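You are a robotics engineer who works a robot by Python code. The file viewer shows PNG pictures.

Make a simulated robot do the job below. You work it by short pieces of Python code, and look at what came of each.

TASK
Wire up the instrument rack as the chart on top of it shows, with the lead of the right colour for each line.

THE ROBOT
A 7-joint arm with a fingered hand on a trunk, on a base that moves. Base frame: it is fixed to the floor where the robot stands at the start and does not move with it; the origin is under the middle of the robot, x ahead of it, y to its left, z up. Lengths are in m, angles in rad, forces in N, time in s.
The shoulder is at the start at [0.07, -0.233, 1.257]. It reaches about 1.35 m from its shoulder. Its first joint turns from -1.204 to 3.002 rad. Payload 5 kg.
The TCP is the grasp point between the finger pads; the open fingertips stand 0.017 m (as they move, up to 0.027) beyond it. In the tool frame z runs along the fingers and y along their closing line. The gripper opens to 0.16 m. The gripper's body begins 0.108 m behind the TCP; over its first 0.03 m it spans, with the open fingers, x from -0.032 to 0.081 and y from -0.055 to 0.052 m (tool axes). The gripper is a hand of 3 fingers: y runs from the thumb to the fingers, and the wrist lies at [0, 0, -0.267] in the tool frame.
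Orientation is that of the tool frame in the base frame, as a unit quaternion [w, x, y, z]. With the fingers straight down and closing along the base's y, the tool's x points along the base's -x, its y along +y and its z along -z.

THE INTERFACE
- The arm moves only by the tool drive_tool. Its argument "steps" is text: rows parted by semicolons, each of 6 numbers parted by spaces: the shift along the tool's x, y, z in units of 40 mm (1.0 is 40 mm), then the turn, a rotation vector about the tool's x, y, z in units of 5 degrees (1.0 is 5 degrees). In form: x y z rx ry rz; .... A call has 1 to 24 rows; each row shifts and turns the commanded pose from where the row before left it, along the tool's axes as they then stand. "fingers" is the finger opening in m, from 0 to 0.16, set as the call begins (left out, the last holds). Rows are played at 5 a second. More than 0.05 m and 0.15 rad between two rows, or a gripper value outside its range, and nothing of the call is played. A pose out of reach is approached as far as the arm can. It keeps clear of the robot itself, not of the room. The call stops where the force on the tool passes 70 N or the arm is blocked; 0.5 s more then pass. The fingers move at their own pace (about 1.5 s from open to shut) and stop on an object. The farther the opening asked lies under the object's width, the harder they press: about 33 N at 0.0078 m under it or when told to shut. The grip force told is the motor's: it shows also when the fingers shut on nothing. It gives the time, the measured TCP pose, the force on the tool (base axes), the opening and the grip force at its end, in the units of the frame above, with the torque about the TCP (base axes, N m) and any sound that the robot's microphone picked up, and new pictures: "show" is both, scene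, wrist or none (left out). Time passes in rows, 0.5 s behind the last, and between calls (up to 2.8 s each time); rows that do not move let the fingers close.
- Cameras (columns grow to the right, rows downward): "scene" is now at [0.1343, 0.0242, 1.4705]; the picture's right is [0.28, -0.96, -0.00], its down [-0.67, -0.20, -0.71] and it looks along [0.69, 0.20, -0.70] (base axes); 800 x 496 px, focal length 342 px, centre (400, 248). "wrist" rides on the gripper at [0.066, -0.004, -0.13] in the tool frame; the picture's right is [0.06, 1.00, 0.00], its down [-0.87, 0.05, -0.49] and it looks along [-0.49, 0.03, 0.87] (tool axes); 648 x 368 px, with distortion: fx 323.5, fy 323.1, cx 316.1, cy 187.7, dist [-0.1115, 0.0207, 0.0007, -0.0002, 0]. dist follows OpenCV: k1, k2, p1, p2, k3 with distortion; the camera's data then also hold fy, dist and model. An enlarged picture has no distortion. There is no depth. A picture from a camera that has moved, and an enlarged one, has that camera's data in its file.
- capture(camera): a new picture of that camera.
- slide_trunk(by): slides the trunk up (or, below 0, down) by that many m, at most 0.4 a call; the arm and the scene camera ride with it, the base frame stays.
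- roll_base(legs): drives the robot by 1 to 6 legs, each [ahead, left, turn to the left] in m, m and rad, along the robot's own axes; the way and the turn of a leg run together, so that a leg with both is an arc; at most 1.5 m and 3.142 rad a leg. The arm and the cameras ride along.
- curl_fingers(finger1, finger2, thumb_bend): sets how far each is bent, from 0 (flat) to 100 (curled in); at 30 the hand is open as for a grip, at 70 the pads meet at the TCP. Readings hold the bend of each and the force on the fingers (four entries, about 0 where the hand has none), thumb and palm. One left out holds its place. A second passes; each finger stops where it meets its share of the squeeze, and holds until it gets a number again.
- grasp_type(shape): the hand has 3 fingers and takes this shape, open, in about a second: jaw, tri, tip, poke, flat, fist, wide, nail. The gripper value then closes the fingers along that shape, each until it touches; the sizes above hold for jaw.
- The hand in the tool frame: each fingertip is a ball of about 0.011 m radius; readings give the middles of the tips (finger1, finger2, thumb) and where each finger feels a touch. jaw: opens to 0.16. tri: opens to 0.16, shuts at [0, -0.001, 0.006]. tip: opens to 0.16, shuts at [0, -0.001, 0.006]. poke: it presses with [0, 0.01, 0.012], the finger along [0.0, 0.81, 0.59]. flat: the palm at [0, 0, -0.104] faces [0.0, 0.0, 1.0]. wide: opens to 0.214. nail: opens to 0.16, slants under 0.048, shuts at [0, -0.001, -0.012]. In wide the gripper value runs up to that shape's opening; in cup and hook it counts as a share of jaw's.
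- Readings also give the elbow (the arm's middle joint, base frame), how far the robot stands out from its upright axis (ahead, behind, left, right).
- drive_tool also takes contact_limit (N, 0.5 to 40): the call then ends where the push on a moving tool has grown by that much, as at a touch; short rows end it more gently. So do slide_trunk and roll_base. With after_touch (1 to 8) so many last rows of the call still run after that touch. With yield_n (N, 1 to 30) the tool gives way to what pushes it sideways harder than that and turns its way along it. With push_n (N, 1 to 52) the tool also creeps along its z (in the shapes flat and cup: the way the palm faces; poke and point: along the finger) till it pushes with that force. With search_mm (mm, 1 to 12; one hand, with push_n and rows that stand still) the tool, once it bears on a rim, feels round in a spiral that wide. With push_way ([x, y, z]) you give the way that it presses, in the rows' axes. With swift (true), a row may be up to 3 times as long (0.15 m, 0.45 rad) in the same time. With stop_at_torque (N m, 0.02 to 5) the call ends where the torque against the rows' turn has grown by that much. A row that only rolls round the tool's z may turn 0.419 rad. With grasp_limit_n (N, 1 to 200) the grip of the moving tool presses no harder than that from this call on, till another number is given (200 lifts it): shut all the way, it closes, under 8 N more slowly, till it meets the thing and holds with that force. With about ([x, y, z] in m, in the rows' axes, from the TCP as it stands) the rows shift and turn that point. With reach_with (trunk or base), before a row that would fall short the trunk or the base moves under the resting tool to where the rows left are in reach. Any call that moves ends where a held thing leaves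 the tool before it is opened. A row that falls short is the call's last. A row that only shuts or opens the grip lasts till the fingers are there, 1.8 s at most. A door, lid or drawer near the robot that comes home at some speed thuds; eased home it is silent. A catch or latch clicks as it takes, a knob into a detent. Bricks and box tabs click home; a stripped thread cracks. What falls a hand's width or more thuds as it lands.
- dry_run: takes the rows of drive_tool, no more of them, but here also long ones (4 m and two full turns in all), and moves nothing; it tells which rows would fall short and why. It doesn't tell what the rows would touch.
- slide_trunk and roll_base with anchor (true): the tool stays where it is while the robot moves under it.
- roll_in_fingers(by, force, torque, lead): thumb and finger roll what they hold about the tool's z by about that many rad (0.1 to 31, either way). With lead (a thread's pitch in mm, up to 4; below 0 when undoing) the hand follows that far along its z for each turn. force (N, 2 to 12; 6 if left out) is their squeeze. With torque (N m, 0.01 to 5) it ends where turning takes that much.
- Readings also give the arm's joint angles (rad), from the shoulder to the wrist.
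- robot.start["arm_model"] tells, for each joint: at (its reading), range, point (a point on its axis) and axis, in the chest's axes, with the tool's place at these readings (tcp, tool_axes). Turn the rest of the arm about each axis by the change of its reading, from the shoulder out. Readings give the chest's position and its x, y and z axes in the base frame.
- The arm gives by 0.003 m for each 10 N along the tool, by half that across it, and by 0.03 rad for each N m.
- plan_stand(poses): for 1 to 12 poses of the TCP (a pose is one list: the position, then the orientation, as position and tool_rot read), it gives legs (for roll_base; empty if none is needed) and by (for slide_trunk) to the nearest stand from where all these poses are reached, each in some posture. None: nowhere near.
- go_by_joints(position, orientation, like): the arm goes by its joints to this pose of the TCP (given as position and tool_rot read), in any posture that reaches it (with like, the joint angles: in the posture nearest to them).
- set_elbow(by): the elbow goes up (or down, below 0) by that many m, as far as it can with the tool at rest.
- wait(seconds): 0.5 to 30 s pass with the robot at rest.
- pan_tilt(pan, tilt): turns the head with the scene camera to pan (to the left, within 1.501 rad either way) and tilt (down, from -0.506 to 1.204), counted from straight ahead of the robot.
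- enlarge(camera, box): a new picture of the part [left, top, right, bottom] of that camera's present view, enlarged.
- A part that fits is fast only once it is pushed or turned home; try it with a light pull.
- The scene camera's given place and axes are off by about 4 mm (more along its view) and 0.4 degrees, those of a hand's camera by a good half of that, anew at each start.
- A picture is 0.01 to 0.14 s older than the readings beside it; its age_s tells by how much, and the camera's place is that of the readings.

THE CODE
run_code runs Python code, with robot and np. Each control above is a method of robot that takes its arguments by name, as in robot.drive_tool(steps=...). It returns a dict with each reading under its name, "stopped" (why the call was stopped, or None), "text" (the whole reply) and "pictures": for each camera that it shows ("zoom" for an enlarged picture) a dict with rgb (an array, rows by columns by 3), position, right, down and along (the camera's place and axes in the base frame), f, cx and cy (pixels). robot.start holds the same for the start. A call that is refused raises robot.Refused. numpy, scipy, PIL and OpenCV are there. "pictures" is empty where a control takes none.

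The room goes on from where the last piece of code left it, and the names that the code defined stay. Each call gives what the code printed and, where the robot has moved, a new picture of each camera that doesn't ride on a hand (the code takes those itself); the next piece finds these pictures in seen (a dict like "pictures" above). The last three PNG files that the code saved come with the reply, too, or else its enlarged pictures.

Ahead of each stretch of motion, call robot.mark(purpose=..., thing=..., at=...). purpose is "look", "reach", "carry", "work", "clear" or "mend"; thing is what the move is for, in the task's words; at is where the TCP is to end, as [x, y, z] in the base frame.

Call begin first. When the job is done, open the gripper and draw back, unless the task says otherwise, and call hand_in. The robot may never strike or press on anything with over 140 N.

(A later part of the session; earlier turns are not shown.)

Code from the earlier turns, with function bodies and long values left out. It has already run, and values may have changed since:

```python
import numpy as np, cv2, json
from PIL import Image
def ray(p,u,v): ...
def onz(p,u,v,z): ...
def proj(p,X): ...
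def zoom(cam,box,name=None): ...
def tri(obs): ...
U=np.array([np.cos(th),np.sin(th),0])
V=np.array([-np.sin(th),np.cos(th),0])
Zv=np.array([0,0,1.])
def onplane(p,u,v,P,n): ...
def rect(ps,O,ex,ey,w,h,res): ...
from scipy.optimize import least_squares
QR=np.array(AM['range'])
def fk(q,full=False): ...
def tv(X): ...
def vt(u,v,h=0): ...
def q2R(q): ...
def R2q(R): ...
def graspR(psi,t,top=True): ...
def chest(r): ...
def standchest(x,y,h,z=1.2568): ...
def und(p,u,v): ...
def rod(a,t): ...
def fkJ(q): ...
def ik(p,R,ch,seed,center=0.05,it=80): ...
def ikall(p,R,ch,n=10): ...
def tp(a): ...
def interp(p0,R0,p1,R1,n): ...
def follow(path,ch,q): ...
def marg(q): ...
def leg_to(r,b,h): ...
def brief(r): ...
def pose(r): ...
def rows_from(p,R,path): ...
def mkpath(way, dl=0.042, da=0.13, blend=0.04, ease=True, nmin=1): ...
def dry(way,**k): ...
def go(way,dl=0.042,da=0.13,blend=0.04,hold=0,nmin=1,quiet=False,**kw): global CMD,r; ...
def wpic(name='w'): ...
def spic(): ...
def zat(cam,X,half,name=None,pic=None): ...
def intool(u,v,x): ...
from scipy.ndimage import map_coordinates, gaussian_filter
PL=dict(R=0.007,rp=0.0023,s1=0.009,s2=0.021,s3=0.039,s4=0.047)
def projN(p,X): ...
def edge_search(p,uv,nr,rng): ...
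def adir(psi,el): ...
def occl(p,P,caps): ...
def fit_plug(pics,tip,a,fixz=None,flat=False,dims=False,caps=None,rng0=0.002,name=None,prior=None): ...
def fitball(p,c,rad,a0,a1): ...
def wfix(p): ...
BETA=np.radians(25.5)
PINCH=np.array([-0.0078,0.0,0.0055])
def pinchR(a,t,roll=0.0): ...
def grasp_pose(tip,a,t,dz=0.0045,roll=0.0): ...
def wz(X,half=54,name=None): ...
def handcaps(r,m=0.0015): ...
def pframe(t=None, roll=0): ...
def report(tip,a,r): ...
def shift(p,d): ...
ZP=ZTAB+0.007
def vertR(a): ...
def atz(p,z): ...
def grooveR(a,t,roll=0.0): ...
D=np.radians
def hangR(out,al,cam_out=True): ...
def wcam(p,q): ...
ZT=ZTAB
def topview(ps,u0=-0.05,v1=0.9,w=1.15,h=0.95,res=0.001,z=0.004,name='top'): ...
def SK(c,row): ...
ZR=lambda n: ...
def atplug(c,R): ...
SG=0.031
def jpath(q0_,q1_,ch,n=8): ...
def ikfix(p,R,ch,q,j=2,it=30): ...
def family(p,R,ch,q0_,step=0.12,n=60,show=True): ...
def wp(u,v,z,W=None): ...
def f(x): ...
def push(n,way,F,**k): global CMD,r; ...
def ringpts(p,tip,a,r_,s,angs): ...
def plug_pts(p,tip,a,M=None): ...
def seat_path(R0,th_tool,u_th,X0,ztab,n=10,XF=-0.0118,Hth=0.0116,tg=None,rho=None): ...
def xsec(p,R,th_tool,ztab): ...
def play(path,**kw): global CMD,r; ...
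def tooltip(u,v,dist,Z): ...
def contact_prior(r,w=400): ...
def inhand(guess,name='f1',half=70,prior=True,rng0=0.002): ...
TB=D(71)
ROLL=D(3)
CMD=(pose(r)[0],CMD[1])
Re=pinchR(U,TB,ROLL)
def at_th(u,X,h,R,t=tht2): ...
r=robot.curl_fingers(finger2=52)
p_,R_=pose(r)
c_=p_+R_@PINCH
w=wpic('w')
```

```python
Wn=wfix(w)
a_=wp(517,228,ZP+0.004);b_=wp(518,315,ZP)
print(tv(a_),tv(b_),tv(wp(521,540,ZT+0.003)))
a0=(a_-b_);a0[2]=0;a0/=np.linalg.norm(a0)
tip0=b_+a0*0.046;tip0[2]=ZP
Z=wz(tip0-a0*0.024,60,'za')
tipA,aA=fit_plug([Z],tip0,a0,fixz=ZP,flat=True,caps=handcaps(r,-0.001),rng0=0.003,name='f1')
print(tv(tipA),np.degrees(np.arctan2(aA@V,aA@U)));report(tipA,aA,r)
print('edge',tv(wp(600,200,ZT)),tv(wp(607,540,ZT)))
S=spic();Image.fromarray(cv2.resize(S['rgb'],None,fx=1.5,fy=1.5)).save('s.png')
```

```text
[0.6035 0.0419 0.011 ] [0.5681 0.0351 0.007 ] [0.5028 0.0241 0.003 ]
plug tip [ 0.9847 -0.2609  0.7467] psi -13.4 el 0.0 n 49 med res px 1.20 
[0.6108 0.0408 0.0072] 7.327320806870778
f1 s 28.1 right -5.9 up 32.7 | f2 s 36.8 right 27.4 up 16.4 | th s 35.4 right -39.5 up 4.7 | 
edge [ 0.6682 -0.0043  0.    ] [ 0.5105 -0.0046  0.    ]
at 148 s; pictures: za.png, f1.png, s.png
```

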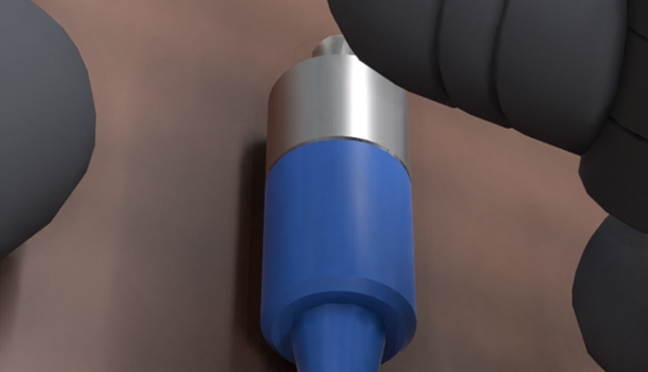

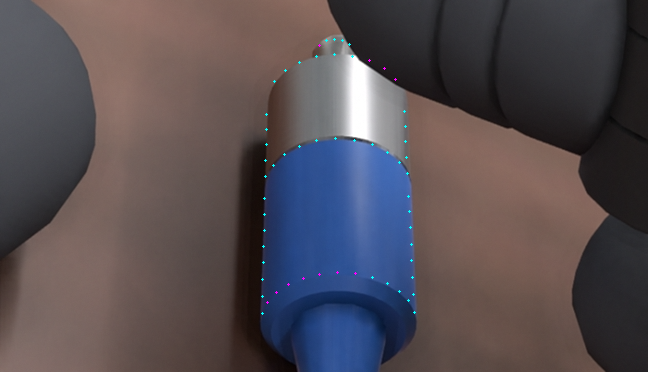

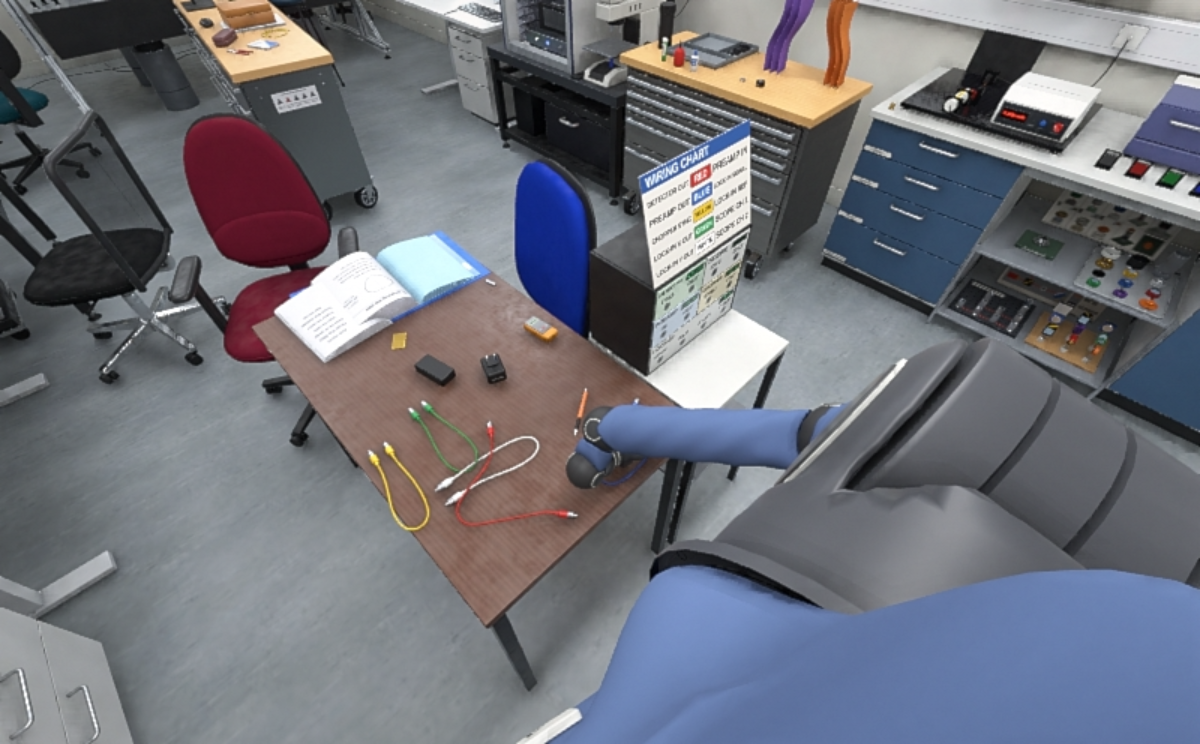

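```python
SG=0.0335
pg,Rg=grasp_pose(tipA+aA*0.0005,aA,TB,dz=0.005,roll=ROLL)
print(pg,CMD[0])
way=[(pg+Zv*0.006,Rg)]
dry(way)
robot.mark(purpose='reach',thing='blue plug',at=[float(x) for x in pg])
go(way,dl=0.01,da=0.05,hold=2,fingers=0.02)
report(tipA,aA,r);w=wpic('w')
```

```text
[ 0.9505 -0.2498  0.7603] [ 0.9518 -0.2331  0.7624]
1 rows; dry: every row is in reach
fingertips at the last pose, as now bent (base frame): [[0.96, -0.263, 0.784], [0.948, -0.297, 0.768], [0.957, -0.23, 0.756]]
{'time': 149.7, 'stopped': None, 'position': [0.9506, -0.2491, 0.7671], 'tool_rot': [0.18, 0.811, 0.076, 0.551], 'contact_force': [0.2, -0.2, -0.5], 'wrist_torque': [0.01, 0.0, -0.01], 'width': 0.0202, 'finger_force': 0.1, 'fingertips': [[0.0149, 0.0207, 0.0065], [-0.0145, 0.0191, 0.0062], [0.0003, -0.0221, 0.0047]], 'finger forces': [0.1, 0.0, 0.0, 0.0, 0.0, 0.0], 'joint angles': [0.182, 0.838, -0.846, 1.506, -1.134, -1.929, -1.806], 'robot x, y, heading': [0.1391, -0.4681, 1.175], 'trunk travel left (down, up)': [-0.928, 0.012]}
EXTRA {'mean force': [0.06, 0.13, -0.07], "joints allow a turn about the tool's z of": [6.283, -1.222]}
err mm [0.1448 0.6746 0.8007] deg [-0.9975  0.3795 -0.0325]
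f1 s 22.4 right 9.3 up 39.0 | f2 s 31.7 right 19.6 up 13.0 | th s 34.5 right -24.0 up 10.8 |
at 150 s; pictures: scene, w.png
```

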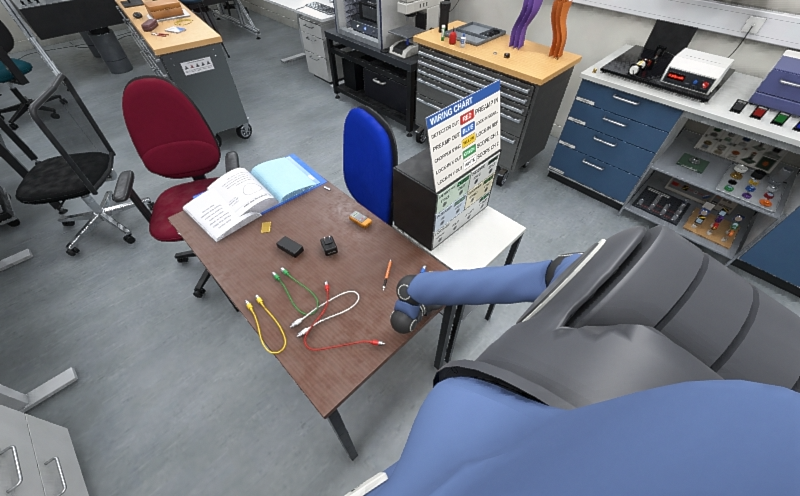

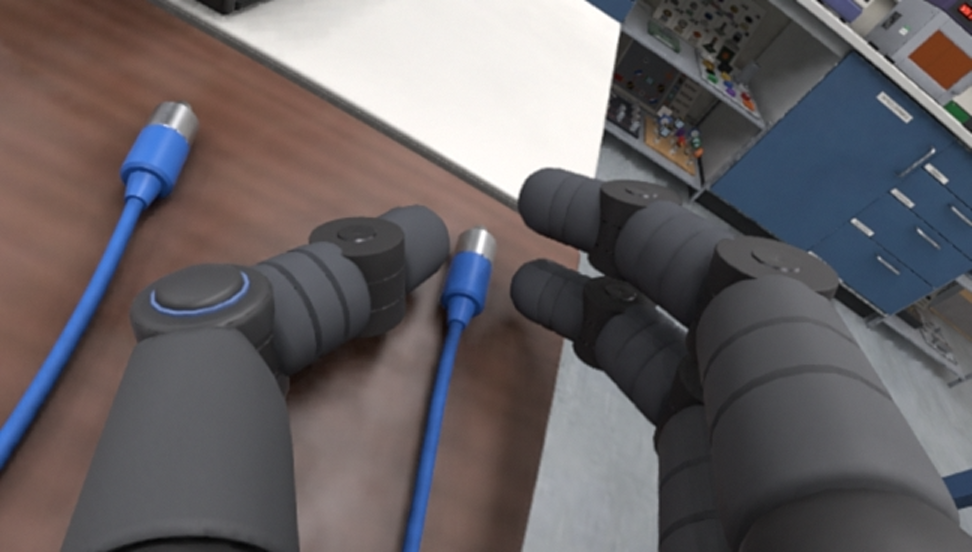

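```python
go([(pg+Zv*0.001,Rg)],dl=0.01,quiet=True)
push(4,-Zv,5,grasp_limit_n=8)
report(tipA,aA,r)
r=robot.curl_fingers(finger2=74,thumb_bend=74);brief(r)
report(tipA,aA,r);w=wpic('w')
```

```text
{'time': 151.3, 'stopped': None, 'position': [0.9509, -0.2486, 0.7607], 'tool_rot': [0.179, 0.811, 0.075, 0.553], 'contact_force': [1.6, 1.6, 7.7], 'wrist_torque': [0.12, -0.06, 0.03], 'width': 0.0204, 'finger_force': 0.1, 'fingertips': [[0.0149, 0.0207, 0.0065], [-0.0145, 0.0191, 0.0062], [0.0, -0.021, 0.0038]], 'finger forces': [0.0, 0.0, 0.0, 0.0, 7.1, 0.0], 'joint angles': [0.197, 0.833, -0.873, 1.487, -1.138, -1.922, -1.784], 'robot x, y, heading': [0.1391, -0.4681, 1.175], 'trunk travel left (down, up)': [-0.928, 0.012]}
EXTRA {'mean force': [0.39, 0.6, 3.42], 'touch': [None, None, [-0.0081, -0.0262, 0.0122]], "joints allow a turn about the tool's z of": [6.283, -1.396]}
f1 s 22.3 right 8.8 up 32.6 | f2 s 31.5 right 19.1 up 6.5 | th s 35.1 right -23.5 up 5.0 | 
{'time': 152.6, 'stopped': None, 'position': [0.9508, -0.2495, 0.7588], 'tool_rot': [0.18, 0.811, 0.077, 0.551], 'contact_force': [0.3, 0.3, 1.3], 'wrist_torque': [-0.06, -0.01, 0.05], 'width': 0.0222, 'finger_force': 2.5, 'fingertips': [[0.0149, 0.0207, 0.0065], [-0.0146, 0.0152, 0.0038], [-0.0005, -0.0134, 0.0037]], 'finger forces': [0.1, 4.2, 0.0, 0.1, 2.6, 0.1], 'joint angles': [0.197, 0.833, -0.869, 1.485, -1.138, -1.92, -1.789], 'robot x, y, heading': [0.1391, -0.4681, 1.175], 'trunk travel left (down, up)': [-0.928, 0.012]}
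EXTRA {'mean force': [0.16, 0.22, 2.89], 'touch': [None, [-0.0151, 0.0086, 0.007], [-0.007, -0.0051, 0.0045]]}
f1 s 22.1 right 9.6 up 30.7 | f2 s 34.2 right 16.5 up 4.0 | th s 34.2 right -15.4 up 5.4 |
at 153 s; pictures: scene, w.png
```

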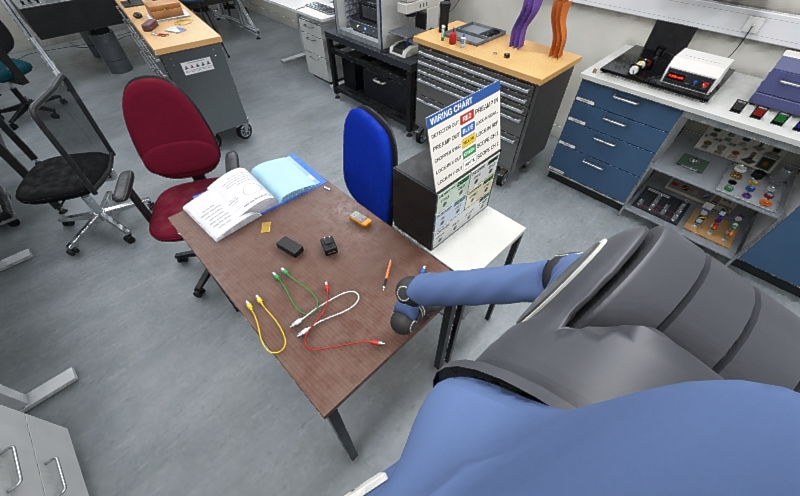

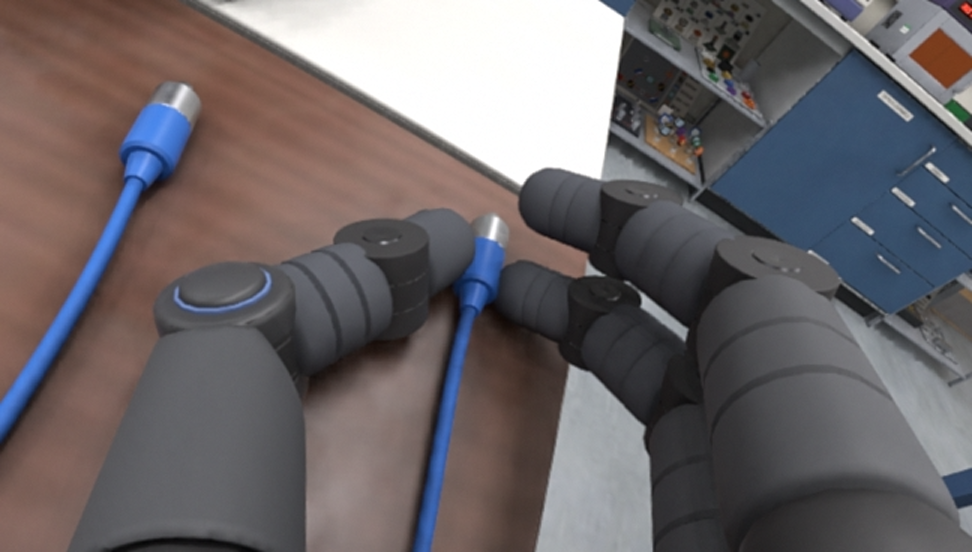

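```python
Z=wz(tipA-aA*0.024,60,'za')
tipB,aB=fit_plug([Z],tipA,aA,fixz=ZP,flat=True,caps=handcaps(r,-0.001),rng0=0.002,name='f1')
print(tv(tipB),np.degrees(np.arctan2(aB@V,aB@U)));report(tipB,aB,r)
Wn=wfix(w);print('edge',tv(wp(604,170,ZT)),tv(wp(566,380,ZT)),tv(wp(543,545,ZT)))
```

```text
plug tip [ 0.9856 -0.2619  0.7465] psi -13.3 el 0.0 n 31 med res px 0.78 
[0.612  0.0402 0.007 ] 7.443707237681054
f1 s 23.3 right 8.8 up 30.9 | f2 s 35.4 right 15.6 up 4.2 | th s 35.3 right -16.2 up 5.6 | 
edge [ 0.7065 -0.0064  0.    ] [ 0.5662 -0.0046  0.    ] [ 0.5141 -0.0068  0.    ]
at 153 s; pictures: za.png, f1.png
```

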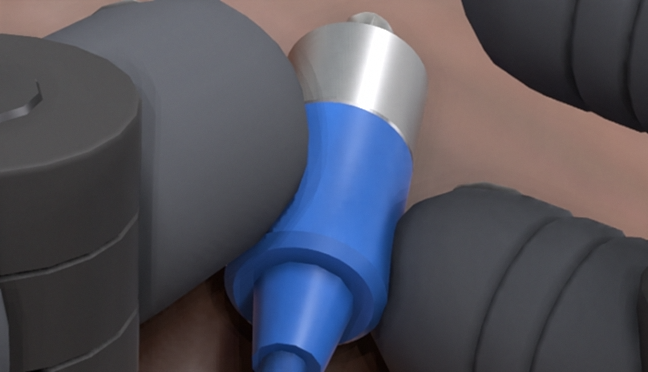

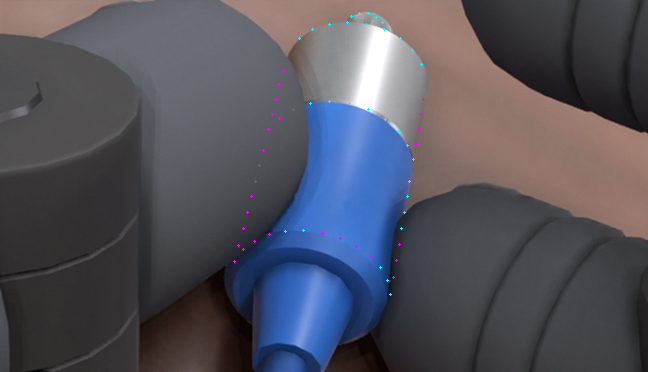

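```python
p,R=pose(r);tht=np.array(r['fingertips'][2]);thw=p+R@tht;print(tv(thw))
u0=tv(thw)[0]
R0=CMD[1];R1=rod(aB,D(13))@R0
def thp(u,v,h,R,t): return (vt(u,v,h)-R@t,R)
way=[thp(u0,0.046,0.0145,R0,tht),thp(u0,0.0175,0.0145,rod(aB,D(1))@R0,tht),thp(u0,0.0142,0.0125,rod(aB,D(6))@R0,tht),thp(u0,0.0138,0.0112,R1,tht)]
print([tv(x+Rr@np.array(r['fingertips'][1])) for x,Rr in way])
dry(way,dl=0.01,da=0.04,blend=0.004)
robot.mark(purpose='carry',thing='blue plug',at=[float(x) for x in way[-1][0]])
go(way,dl=0.01,da=0.04,blend=0.004,hold=2)
p,R=pose(r);print([tv(p+R@np.array(f)) for f in r['fingertips']]);w=wpic('w')
```

```text
[0.5749 0.0517 0.0126]
[array([0.579 , 0.0144, 0.0124]), array([ 0.579 , -0.014 ,  0.0119]), array([ 0.5789, -0.017 ,  0.0071]), array([ 0.5788, -0.0165,  0.002 ])]
10 rows; dry: every row is in reach
fingertips at the last pose, as now bent (base frame): [[0.945, -0.306, 0.769], [0.934, -0.305, 0.741], [0.941, -0.274, 0.75]]
{'time': 155.5, 'stopped': 'stopped in row 12: the held thing left the tool; the commanded pose is now the measured one', 'position': [0.9368, -0.2873, 0.7541], 'tool_rot': [0.088, 0.811, 0.011, 0.579], 'contact_force': [-0.3, 0.0, -0.2], 'wrist_torque': [-0.02, -0.01, 0.03], 'width': 0.0209, 'finger_force': 2.7, 'fingertips': [[0.0149, 0.0207, 0.0065], [-0.0148, 0.0129, 0.0021], [0.0005, -0.0118, 0.0041]], 'finger forces': [0.1, 2.5, 0.0, 0.0, 2.5, 0.0], 'joint angles': [0.215, 0.909, -1.047, 1.553, -1.103, -1.901, -1.466], 'robot x, y, heading': [0.1391, -0.4682, 1.175], 'trunk travel left (down, up)': [-0.928, 0.012]}
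EXTRA {'mean force': [0.03, 1.8, 4.15], 'touch': [None, [-0.0113, 0.0071, 0.004], [-0.0038, -0.0054, 0.0032]], "joints allow a turn about the tool's z of": [6.109, -1.745], 'stopped in row 12': 'the held thing left the tool; the commanded pose is now the measured one'}
err mm [-0.2811 -1.1116 -0.1275] deg [-0.7352  0.176   0.329 ]
[array([ 0.5909, -0.0157,  0.0297]), array([ 0.5768, -0.016 ,  0.0021]), array([0.5761, 0.0114, 0.012 ])]
at 155 s; pictures: scene, w.png
```

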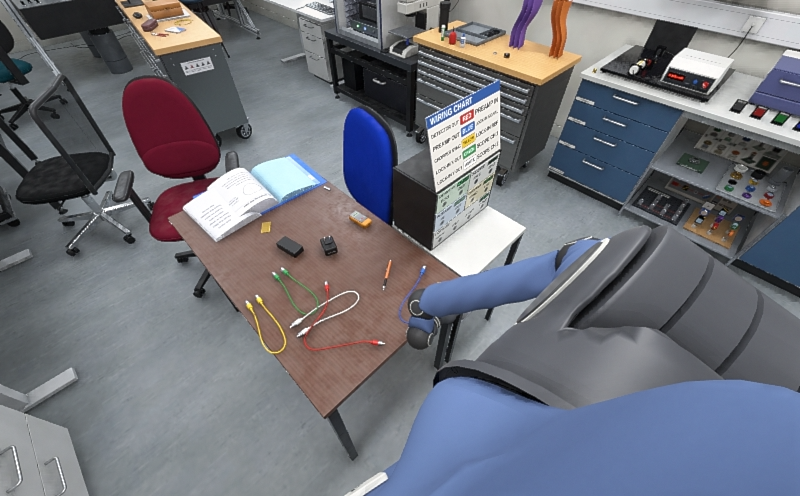

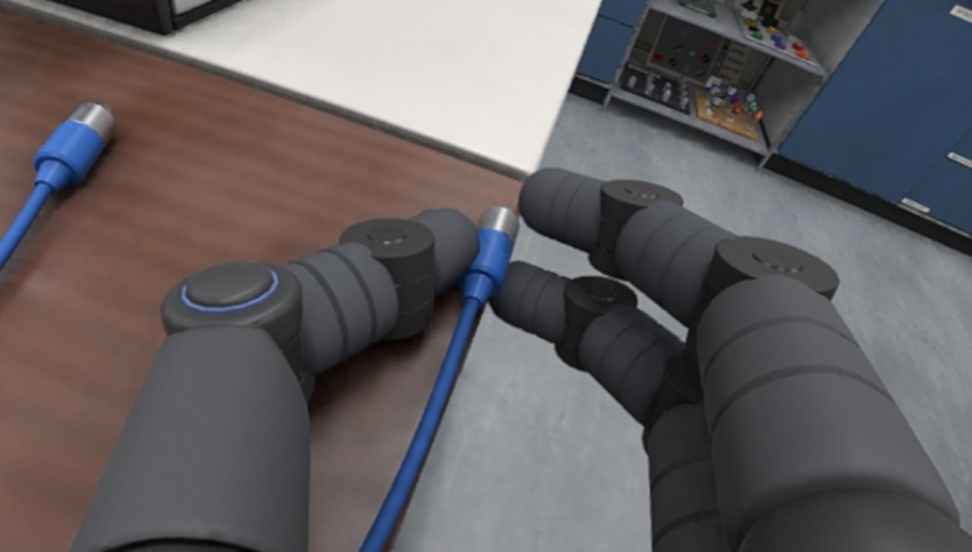

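```python
p,R=pose(r)
T=[p+R@np.array(t) for t in r['touch'][1:]];c=(T[0]+T[1])/2;print(tv(T[0]),tv(T[1]),tv(c))
a0=adir(tp(3),0)
Z=wz(c+a0*0.008,60,'za')
t0=c+a0*0.035;t0[2]=ZP
tipC,aC=fit_plug([Z],t0,a0,fixz=ZP,flat=True,caps=handcaps(r,-0.001),rng0=0.003,name='f1')
print(tv(tipC),np.degrees(np.arctan2(aC@V,aC@U)));report(tipC,aC,r)
```

```text
[ 0.5779 -0.0093  0.0039] [0.5758 0.0041 0.0092] [ 0.5769 -0.0026  0.0065]
plug tip [ 0.97   -0.3005  0.7466] psi -18.1 el -0.0 n 42 med res px 1.55 
[ 0.611  -0.0014  0.0071] 2.5917944984337873
f1 s 20.8 right 13.3 up 22.6 | f2 s 34.9 right 13.0 up -5.0 | th s 34.4 right -14.4 up 4.8 |
at 155 s; pictures: za.png, f1.png
```

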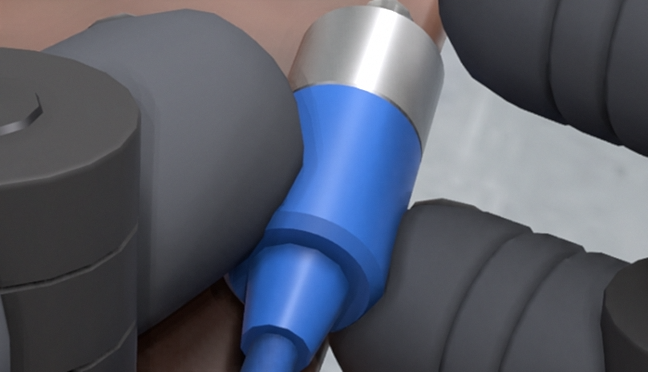

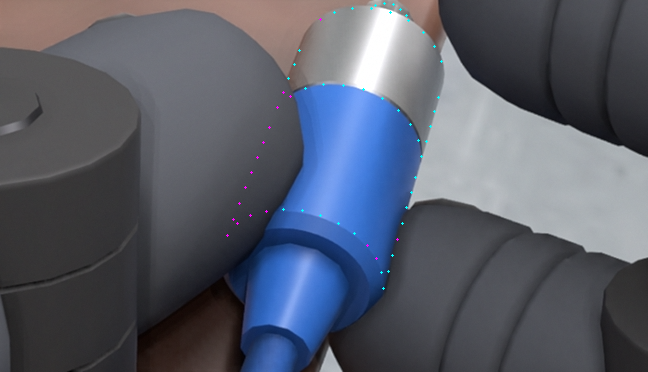

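```python
r=robot.drive_tool(steps=ZR(1),grasp_limit_n=22);brief(r)
r=robot.curl_fingers(finger2=84,thumb_bend=84);brief(r)
p,R=pose(r)
if r['touch'][1] and r['touch'][2]:
    T=[p+R@np.array(t) for t in r['touch'][1:]];c=(T[0]+T[1])/2;print(tv(T[0]),tv(T[1]),tv(c))
Z=wz(c+a0*0.008,60,'za')
tipC,aC=fit_plug([Z],tipC,aC,caps=handcaps(r,-0.001),rng0=0.002,name='f1')
print(tv(tipC),np.degrees(np.arctan2(aC@V,aC@U)));report(tipC,aC,r)
```

```text
{'time': 156.2, 'stopped': None, 'position': [0.9366, -0.287, 0.7543], 'tool_rot': [0.088, 0.811, 0.011, 0.579], 'contact_force': [0.0, -0.2, 0.2], 'wrist_torque': [-0.01, 0.0, 0.0], 'width': 0.0215, 'finger_force': 2.0, 'fingertips': [[0.0149, 0.0207, 0.0065], [-0.0154, 0.0129, 0.0038], [0.0, -0.0129, 0.0044]], 'finger forces': [0.1, 2.0, 0.1, 0.0, 2.2, 0.1], 'joint angles': [0.215, 0.909, -1.047, 1.552, -1.103, -1.901, -1.466], 'robot x, y, heading': [0.1391, -0.4681, 1.175], 'trunk travel left (down, up)': [-0.928, 0.012]}
EXTRA {'mean force': [-0.46, -0.42, 0.29], 'touch': [None, [-0.0109, 0.0053, 0.0044], [-0.0049, -0.0065, 0.006]], "joints allow a turn about the tool's z of": [6.109, -1.745]}
{'time': 157.1, 'stopped': None, 'position': [0.9366, -0.2869, 0.7541], 'tool_rot': [0.088, 0.811, 0.011, 0.579], 'contact_force': [0.6, -0.3, -0.1], 'wrist_torque': [0.0, 0.01, 0.02], 'width': 0.015, 'finger_force': 16.5, 'fingertips': [[0.0149, 0.0207, 0.0065], [-0.015, 0.0171, 0.0052], [0.0001, -0.0051, 0.0015]], 'finger forces': [0.0, 16.5, 0.0, 0.1, 16.5, 0.1], 'joint angles': [0.215, 0.909, -1.047, 1.552, -1.103, -1.901, -1.466], 'robot x, y, heading': [0.1391, -0.4681, 1.175], 'trunk travel left (down, up)': [-0.928, 0.012]}
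EXTRA {'mean force': [0.03, -0.31, 0.53], 'touch': [None, [-0.0118, 0.0119, 0.0027], [-0.0046, -0.0001, 0.0024]]}
[ 0.5776 -0.0139  0.0046] [ 0.576  -0.0009  0.0095] [ 0.5768 -0.0074  0.007 ]
plug tip [ 0.9347 -0.2902  0.7731] psi -24.0 el -12.8 n 18 med res px 1.40 
[ 0.5744 -0.0043  0.0336] -3.3055449363025597
f1 s -17.2 right 10.1 up -0.0 | f2 s -13.8 right 14.4 up -29.7 | th s -4.6 right -9.0 up -19.6 |
at 157 s; pictures: scene, za.png, f1.png
```

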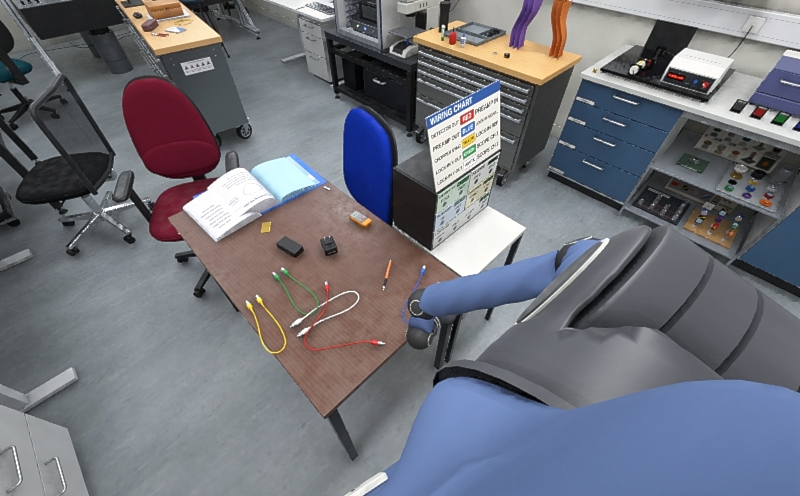

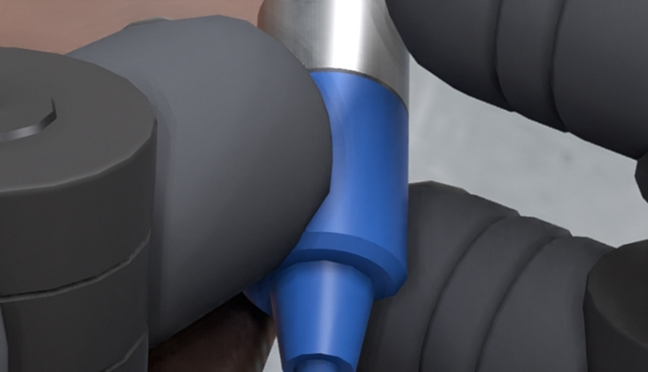

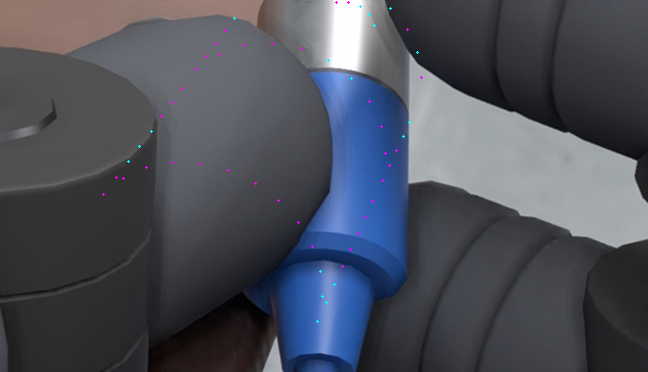

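```python
def touchmid(r):
    p,R=pose(r);T=[p+R@np.array(t) for t in r['touch'][1:]];return (T[0]+T[1])/2
def axis_prior(c,w=800):
    def f(tip,a): return np.cross(c-tip,a)*w
    return f
w=wpic('w')
c=touchmid(r)
a0=adir(tp(11),0)
Z=wz(c+a0*0.014,70,'za')
best=None
tipC,aC=fit_plug([Z],c+a0*0.034,a0,caps=handcaps(r,-0.001),rng0=0.002,name='f1',prior=axis_prior(c))
print(tv(tipC),np.degrees(np.arctan2(aC@V,aC@U)));report(tipC,aC,r)
```

```text
plug tip [ 0.9331 -0.2867  0.7748] psi -11.9 el -12.2 n 25 med res px 0.76 
[ 0.5717 -0.0016  0.0353] 8.758232281804732
f1 s -17.4 right 16.5 up -1.9 | f2 s -13.0 right 18.6 up -31.7 | th s -8.8 right -5.7 up -20.5 | 
at 157 s; pictures: w.png, za.png, f1.png
```

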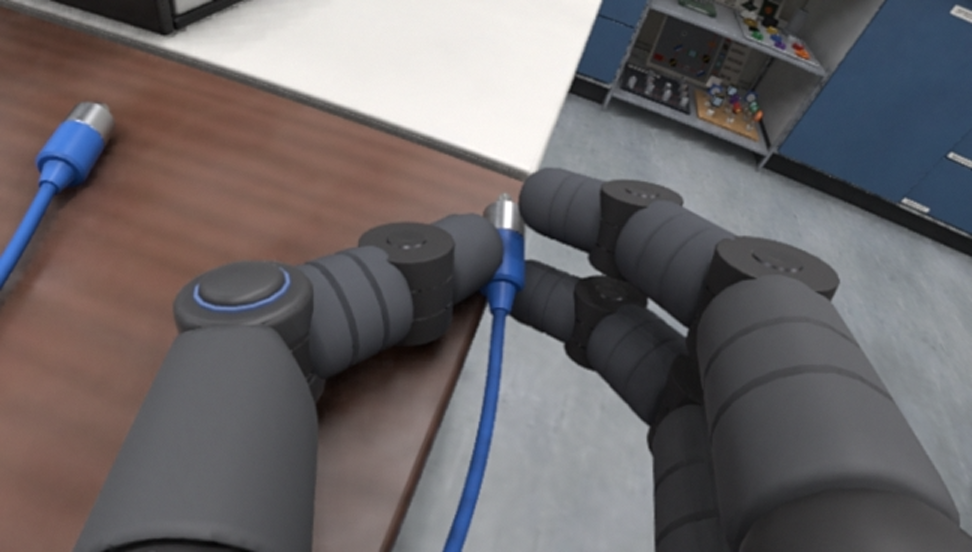

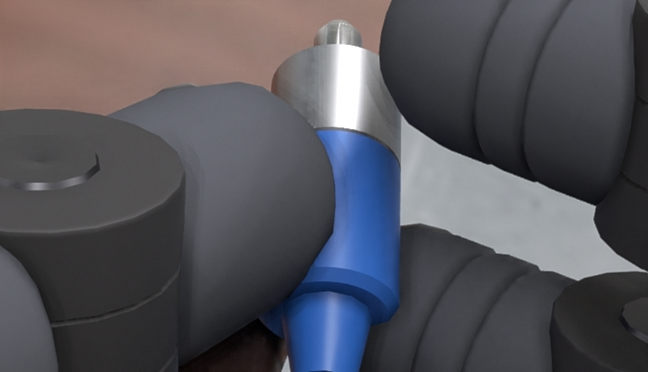

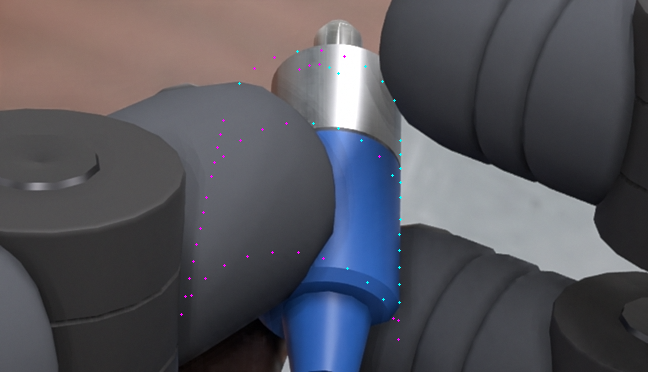

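```python
def model2(p,tip,a):
    c=p['position']-tip;cp=c-(c@a)*a;Dd=np.linalg.norm(cp);e1=cp/Dd;e2=np.cross(a,e1)
    S=[];RR=[];PH=[];K=[]
    def sil(rs,ss):
        for r_,s in zip(rs,ss):
            for sg in (1,-1):S.append(s);RR.append(r_);PH.append(sg*np.arccos(r_/Dd));K.append(0)
    def arc(r_,s,mx,n):
        for ph in np.radians(np.linspace(-mx,mx,n)):S.append(s);RR.append(r_);PH.append(ph);K.append(1)
    sil([.007]*13,np.linspace(.0105,.0355,13));sil([.0025]*2,[.003,.0045])
    arc(.007,.0088,65,11);arc(.007,.0205,65,11);arc(.007,.0372,65,11)
    S,RR,PH,K=map(np.array,(S,RR,PH,K))
    P=tip-S[:,None]*a+RR[:,None]*(np.cos(PH)[:,None]*e1+np.sin(PH)[:,None]*e2)
    Tn=np.where(K[:,None]==0,a,-np.sin(PH)[:,None]*e1+np.cos(PH)[:,None]*e2)
    cb=tip-a*.0025;vv=p['position']-cb;vv/=np.linalg.norm(vv);f1=a-(a@vv)*vv;f1/=np.linalg.norm(f1);f2=np.cross(vv,f1);ph=np.radians([-40,-20,0,20,40])[:,None]
    return np.vstack([P,cb+.0025*(f1*np.cos(ph)+f2*np.sin(ph))]),np.vstack([Tn,-f1*np.sin(ph)+f2*np.cos(ph)])
def gradim(p,sig):
    k='_G%.1f'%sig
    if k not in p:
        g=gaussian_filter(p['rgb'].astype(np.float32),(sig,sig,0));gy,gx=np.gradient(g,axis=(0,1));p[k]=(gx*sig,gy*sig)
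    return p[k]
def occmask(p,caps):
    H,W=p['rgb'].shape[:2];m=np.zeros((H,W),np.uint8);dep=np.full((H,W),9.,np.float32)
    for a,b,rad in caps or []:
        for t in np.linspace(0,1,8):
            c=a+(b-a)*t;z=(c-p['position'])@p['along']
            if z<0.02:continue
            uv=projN(p,c)[0];m[:]=0;cv2.circle(m,(int(uv[0]),int(uv[1])),int(rad/z*p['f']),1,-1);dep[m>0]=np.minimum(dep[m>0],z-0.003)
    return dep
def score2(p,tip,a,dep,sig):
    P,Tn=model2(p,tip,a);uv=projN(p,P);tg=projN(p,P+Tn*1e-4)-uv;tg/=np.linalg.norm(tg,axis=1)[:,None]+1e-12
    H,W=dep.shape;i=np.clip(uv[:,1].astype(int),0,H-1);j=np.clip(uv[:,0].astype(int),0,W-1)
    ok=(uv[:,0]>0)&(uv[:,0]<W)&(uv[:,1]>0)&(uv[:,1]<H)&(dep[i,j]>(P-p['position'])@p['along'])
    gx,gy=gradim(p,sig);g=np.linalg.norm(-gx[i,j]*tg[:,1:2]+gy[i,j]*tg[:,0:1],axis=1)
    return (np.minimum(g,18)*ok).sum()
def fit2(pics,c,a0,s0=0.033,caps=None,dpsi=12,dele=25,ds=0.004,sc=0.0007,name='f1',flat=False,quiet=False):
    deps=[occmask(p,caps) for p in pics];psi0=np.arctan2(a0[1],a0[0]);el0=np.arcsin(a0[2])
    def un(x):
        a=adir(x[0],x[1]);e2=np.cross(a,Zv);e2/=np.linalg.norm(e2);e3=np.cross(e2,a);return c+a*x[2]+e2*x[3]+e3*x[4],a
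    rs=np.random.RandomState(0);rngs=np.array([D(dpsi),1e-6 if flat else D(dele),ds,2*sc,2*sc]);x0=np.array([psi0,el0,s0,0,0])
    X=x0+rs.uniform(-1,1,(1500,5))*rngs
    for it,sig in enumerate([6,4,3,2,1.5]):
        scs=np.array([sum(score2(p,*un(x),d,sig) for p,d in zip(pics,deps))-8*((x[3]/sc)**2+(x[4]/sc)**2) for x in X])
        el_=X[np.argsort(-scs)[:20]]
        X=np.vstack([el_,el_[rs.randint(0,20,400)]+rs.randn(400,5)*rngs*0.12*0.6**it])
    x=el_[0]
    for rm in [0.0005,0.0004,0.0003]:
        obs=[]
        for p,dep in zip(pics,deps):
            P,Tn=model2(p,*un(x));uv=projN(p,P);tg=projN(p,P+Tn*1e-4)-uv;tg/=np.linalg.norm(tg,axis=1)[:,None];nr=np.column_stack([-tg[:,1],tg[:,0]])
            q,ok,st=edge_search(p,uv,nr,max(1.5,rm*p['f']/np.linalg.norm(c-p['position'])))
            H,W=dep.shape;ok&=dep[np.clip(uv[:,1].astype(int),0,H-1),np.clip(uv[:,0].astype(int),0,W-1)]>(P-p['position'])@p['along'];obs.append((p,q,nr,ok))
        def f(y):
            e=np.concatenate([((projN(p,model2(p,*un(y))[0])-q)*nr).sum(1)[ok] for p,q,nr,ok in obs])
            e=np.sign(e)*np.sqrt(2*(np.sqrt(1+e*e)-1))
            return np.r_[e,y[3]/sc,y[4]/sc,(y[1]-el0)*(1e3 if flat else 0.1)]
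        s=least_squares(f,x,x_scale=[.02,.02,1e-3,1e-3,1e-3]);x=s.x
    tip,a=un(x);sd=np.sqrt(np.diag(np.linalg.inv(s.jac.T@s.jac)))
    if not quiet:print('fit: tv',tv(tip),'head %.1f el %.1f s %.1f off %.1f %.1f'%(np.degrees(np.arctan2(a@V,a@U)),np.degrees(x[1]),x[2]*1e3,x[3]*1e3,x[4]*1e3),'n',len(s.fun)-3,'res %.2f'%np.median(np.abs(s.fun[:-3])),'sd deg',np.degrees(sd[:2]).round(1))
    if name:
        ims=[]
        for p,q,nr,ok in obs:
            im=p['rgb'].copy()
            for w_,k in zip(projN(p,model2(p,tip,a)[0]),ok):cv2.circle(im,(int(w_[0]),int(w_[1])),1,(0,255,255) if k else (255,0,255),-1)
            ims.append(cv2.resize(im,(int(im.shape[1]*400/im.shape[0]),400)) if len(obs)>1 else im)
        Image.fromarray(np.hstack(ims)).save(name+'.png')
    return tip,a
import time;t_=time.time()
tipC,aC=fit2([Z],c,adir(tp(11),D(5)),caps=handcaps(r,-0.001));report(tipC,aC,r);print(time.time()-t_)
```

```text
fit: tv [0.6102 0.0002 0.0131] head 15.3 el 9.6 s 34.8 off 1.4 0.2 n 44 res 0.51 sd deg [0.2 0.3]
f1 s 20.0 right 9.9 up 20.3 | f2 s 35.3 right 10.8 up -5.7 | th s 32.3 right -13.6 up 5.8 | 
3.7763030529022217
at 157 s; pictures: f1.png
```

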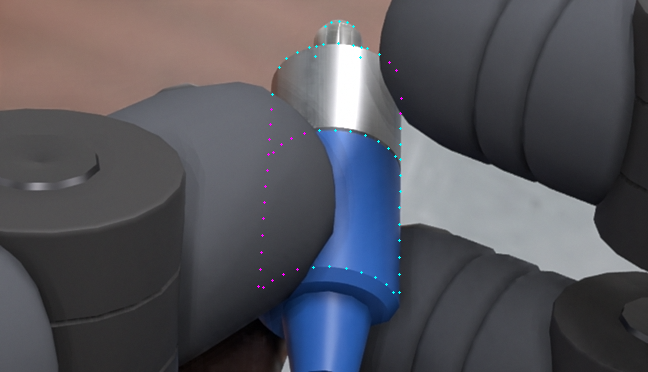

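```python
def sethand(tip,a):
    global TH,AH
    p,R=pose(r);TH=R.T@(tip-p);AH=R.T@a;print('in hand mm',TH*1000,AH,'angle to z %.1f'%np.degrees(np.arccos(AH[2])))
sethand(tipC,aC)
def plugpose(tip,a,rho=0.0):
    a=np.array(a,float);a/=np.linalg.norm(a);up=Zv-(Zv@a)*a;up/=np.linalg.norm(up);up=rod(a,rho)@up
    uh=-(np.array([0,0,1.])-AH[2]*AH);uh/=np.linalg.norm(uh)
    R=np.column_stack([a,up,np.cross(a,up)])@np.column_stack([AH,uh,np.cross(AH,uh)]).T
    return np.array(tip)-R@TH,R
def rho_of(R):
    a=R@AH;up=Zv-(Zv@a)*a;up/=np.linalg.norm(up);uh=-(np.array([0,0,1.])-AH[2]*AH);uh/=np.linalg.norm(uh);u=R@uh
    return np.arctan2(np.cross(up,u)@a,up@u)
print('rho now',np.degrees(rho_of(pose(r)[1])))
def hd(deg,el=0): return adir(tp(deg),D(el))
S00=vt(0.696,0.184,0.0346)
def capsat(P,R):
    p0,R0=pose(r);return [(P+R@(R0.T@(a-p0)),P+R@(R0.T@(b-p0)),c) for a,b,c in handcaps(r,0)]
for rho in (-20,0,20):
    P,Rr=plugpose(S00+V*0.0088,V,D(rho));C=capsat(P,Rr)
    print(rho,'min h',min(min(tv(a)[2],tv(b)[2])-c for a,b,c in C),'max v',max(max(tv(a)[1],tv(b)[1])+c for a,b,c in C),'cam',tv(P+Rr@np.array([0.066,0,-0.13])),'f1',tv(P+Rr@np.array(r['fingertips'][0])))
rho0=rho_of(pose(r)[1])
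way=[plugpose(vt(0.615,0.012,0.035),hd(24,8),rho0),plugpose(vt(0.665,0.06,0.055),hd(60,3),rho0/2),plugpose(vt(0.696,0.115,0.045),V,0)]
dry(way,dl=0.025,da=0.1,blend=0.02)
ch=chest(r);out=follow(mkpath([CMD]+way+[plugpose(S00,V,0)],0.025,0.1,0.02),ch,np.array(r['joint angles']))
for q,e in out[::2]:print(q.round(2),round(e,4),round(marg(q),2))
```

```text
in hand mm [ 8.1395  8.5731 33.2469] [0.4693 0.0349 0.8824] angle to z 28.1
rho now -4.96750672571571
-20 min h 0.02069054791501844 max v 0.18399602967940665 cam [0.6404 0.0756 0.1497] f1 [0.7003 0.1728 0.0567]
0 min h 0.016796194358077984 max v 0.18399602967940665 cam [0.6832 0.0756 0.1618] f1 [0.7076 0.1728 0.0539]
20 min h 0.0133258277152168 max v 0.18399602967940662 cam [0.7274 0.0756 0.1585] f1 [0.7135 0.1728 0.0488]
15 rows; dry: would fall short: row 6, 7, 8, 9, 10, 11, 12, 13, 14, 15 (row 6: joint 3, 5 at its end (1 is at the shoulder); short by 0.006 m and 0.052 rad; another posture of the arm reaches the last pose; with reach_with the robot looks for a place from which the rows are in reach)
fingertips at the last pose, as now bent (base frame): [[1.094, -0.245, 0.805], [1.088, -0.259, 0.779], [1.067, -0.248, 0.793]]
[ 0.31  0.96 -1.22  1.59 -1.01 -1.85 -1.5 ] 0.0 0.16
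[ 0.68  1.03 -1.79  1.67 -1.07 -1.72 -1.27] 0.0 0.28
[ 1.1   0.86 -2.52  1.68 -1.16 -1.59 -0.84] 0.0 0.04
[ 1.06  0.83 -2.57  1.62 -1.47 -1.74 -0.51] 0.0306 0.0
[ 1.01  0.84 -2.57  1.57 -1.47 -1.91 -0.51] 0.0703 0.0
[ 0.96  0.83 -2.57  1.49 -1.47 -2.01 -0.5 ] 0.1135 0.0
[ 0.94  0.79 -2.57  1.42 -1.47 -2.01 -0.52] 0.1642 0.0
[ 0.93  0.75 -2.57  1.34 -1.47 -2.01 -0.51] 0.1944 0.0
[ 0.94  0.73 -2.57  1.3  -1.47 -2.01 -0.49] 0.202 0.0
at 157 s; pictures: scene
```

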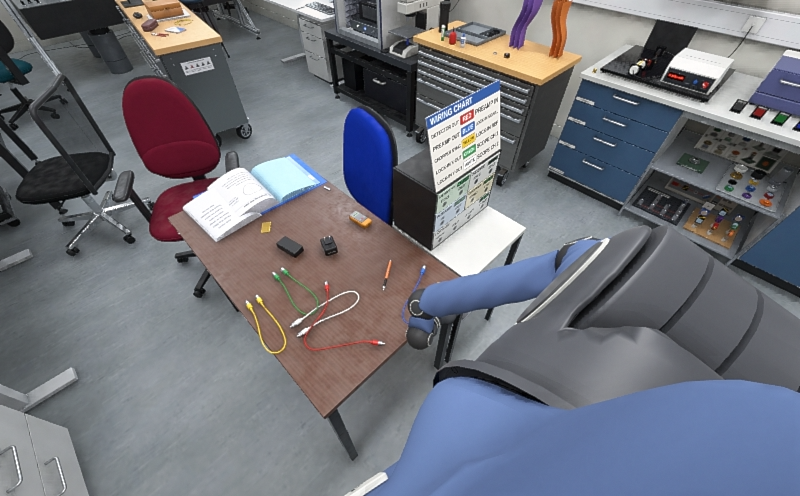

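```python
print(QR)
ch=chest(r);print(tv(ch[0]))
for rho in (-40,-20,0,20,40):
    P,Rr=plugpose(S00,V,D(rho));sol=ikall(P,Rr,ch)
    print(rho)
    for s in sol[:6]:print('  ',np.round(s,2) if not isinstance(s,tuple) else [np.round(x,2) for x in s])
```

```text
[[-1.1519  2.9671]
 [-0.4014  2.5656]
 [-2.5656  2.5656]
 [ 0.0349  2.5133]
 [-1.4661  1.4661]
 [-2.0071  2.0071]
 [-3.002   3.002 ]]
[-0.0989 -0.4483  0.7979]
-40
   [np.float64(0.88), array([-0.28,  0.99, -0.5 ,  1.39,  0.54, -0.14,  1.9 ]), array([ 0.79, -0.72,  1.21])]
   [np.float64(0.8), array([-0.29,  0.4 ,  0.45,  1.42, -0.22, -0.04,  1.17]), array([ 0.56, -0.69,  1.04])]
   [np.float64(0.67), array([ 0.11,  1.16, -1.21,  1.36,  0.8 , -0.31,  2.18]), array([ 0.87, -0.65,  1.28])]
   [np.float64(0.52), array([-0.07,  0.12,  0.92,  1.38, -0.63, -0.19,  0.76]), array([ 0.47, -0.54,  0.98])]
   [np.float64(0.37), array([ 0.26, -0.03,  1.45,  1.33, -0.96, -0.48,  0.37]), array([ 0.46, -0.36,  0.99])]
-20
   [np.float64(0.77), array([-0.38,  0.95, -0.21,  1.41,  0.22, -0.  ,  2.14]), array([ 0.77, -0.75,  1.21])]
   [np.float64(0.62), array([-0.08,  0.22,  0.89,  1.36, -0.78, -0.25,  1.18]), array([ 0.52, -0.57,  0.99])]
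   [np.float64(0.5), array([-0.01,  1.2 , -1.  ,  1.38,  0.6 , -0.13,  2.51]), array([ 0.87, -0.68,  1.3 ])]
   [np.float64(0.22), array([ 0.65,  0.07,  2.04,  1.26, -1.25, -1.1 ,  0.36]), array([ 0.58, -0.22,  1.08])]
   [np.float64(0.16), array([ 1.02,  0.18,  2.41,  1.4 , -0.38, -1.49, -0.85]), array([ 0.67, -0.13,  1.22])]
0
   [np.float64(0.54), array([-0.1 ,  0.35,  0.83,  1.26, -0.93, -0.18,  1.6 ]), array([ 0.58, -0.6 ,  1.02])]
   [np.float64(0.33), array([-0.28,  1.12, -0.48,  1.34,  0.29,  0.15,  2.67]), array([ 0.83, -0.72,  1.27])]
   [np.float64(0.33), array([ 0.93,  0.17,  2.23,  1.35, -0.2 , -1.59, -0.54]), array([ 0.67, -0.15,  1.19])]
   [np.float64(0.0), array([ 0.98,  1.16, -2.5 ,  1.26,  0.96, -0.21, -3.  ]), array([ 0.93, -0.52,  1.37])]
20
   [np.float64(0.58), array([-0.31,  0.79,  0.21,  1.21, -0.49,  0.34,  2.42]), array([ 0.73, -0.73,  1.15])]
   [np.float64(0.49), array([-0.13,  0.53,  0.67,  1.12, -0.98,  0.06,  2.  ]), array([ 0.65, -0.64,  1.06])]
   [np.float64(0.3), array([ 0.86,  0.21,  2.1 ,  1.24,  0.07, -1.7 , -0.39]), array([ 0.68, -0.18,  1.17])]
   [np.float64(0.22), array([ 0.6 ,  1.23, -1.92,  1.15,  0.85,  0.16, -2.78]), array([ 0.91, -0.59,  1.34])]
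40
   [np.float64(0.58), array([ 0.38,  1.16, -1.6 ,  0.96,  0.89,  0.46, -2.42]), array([ 0.89, -0.6 ,  1.29])]
   [np.float64(0.5), array([-0.12,  0.69,  0.43,  0.94, -0.97,  0.4 ,  2.35]), array([ 0.72, -0.65,  1.11])]
   [np.float64(0.2), array([ 0.8 ,  0.29,  2.07,  1.08,  0.16, -1.81, -0.13]), array([ 0.7 , -0.23,  1.15])]
   [np.float64(0.19), array([ 0.76,  0.31,  1.93,  1.01,  0.7 , -1.82, -0.56]), array([ 0.71, -0.25,  1.15])]
at 157 s; pictures: none, as the robot has not moved
```

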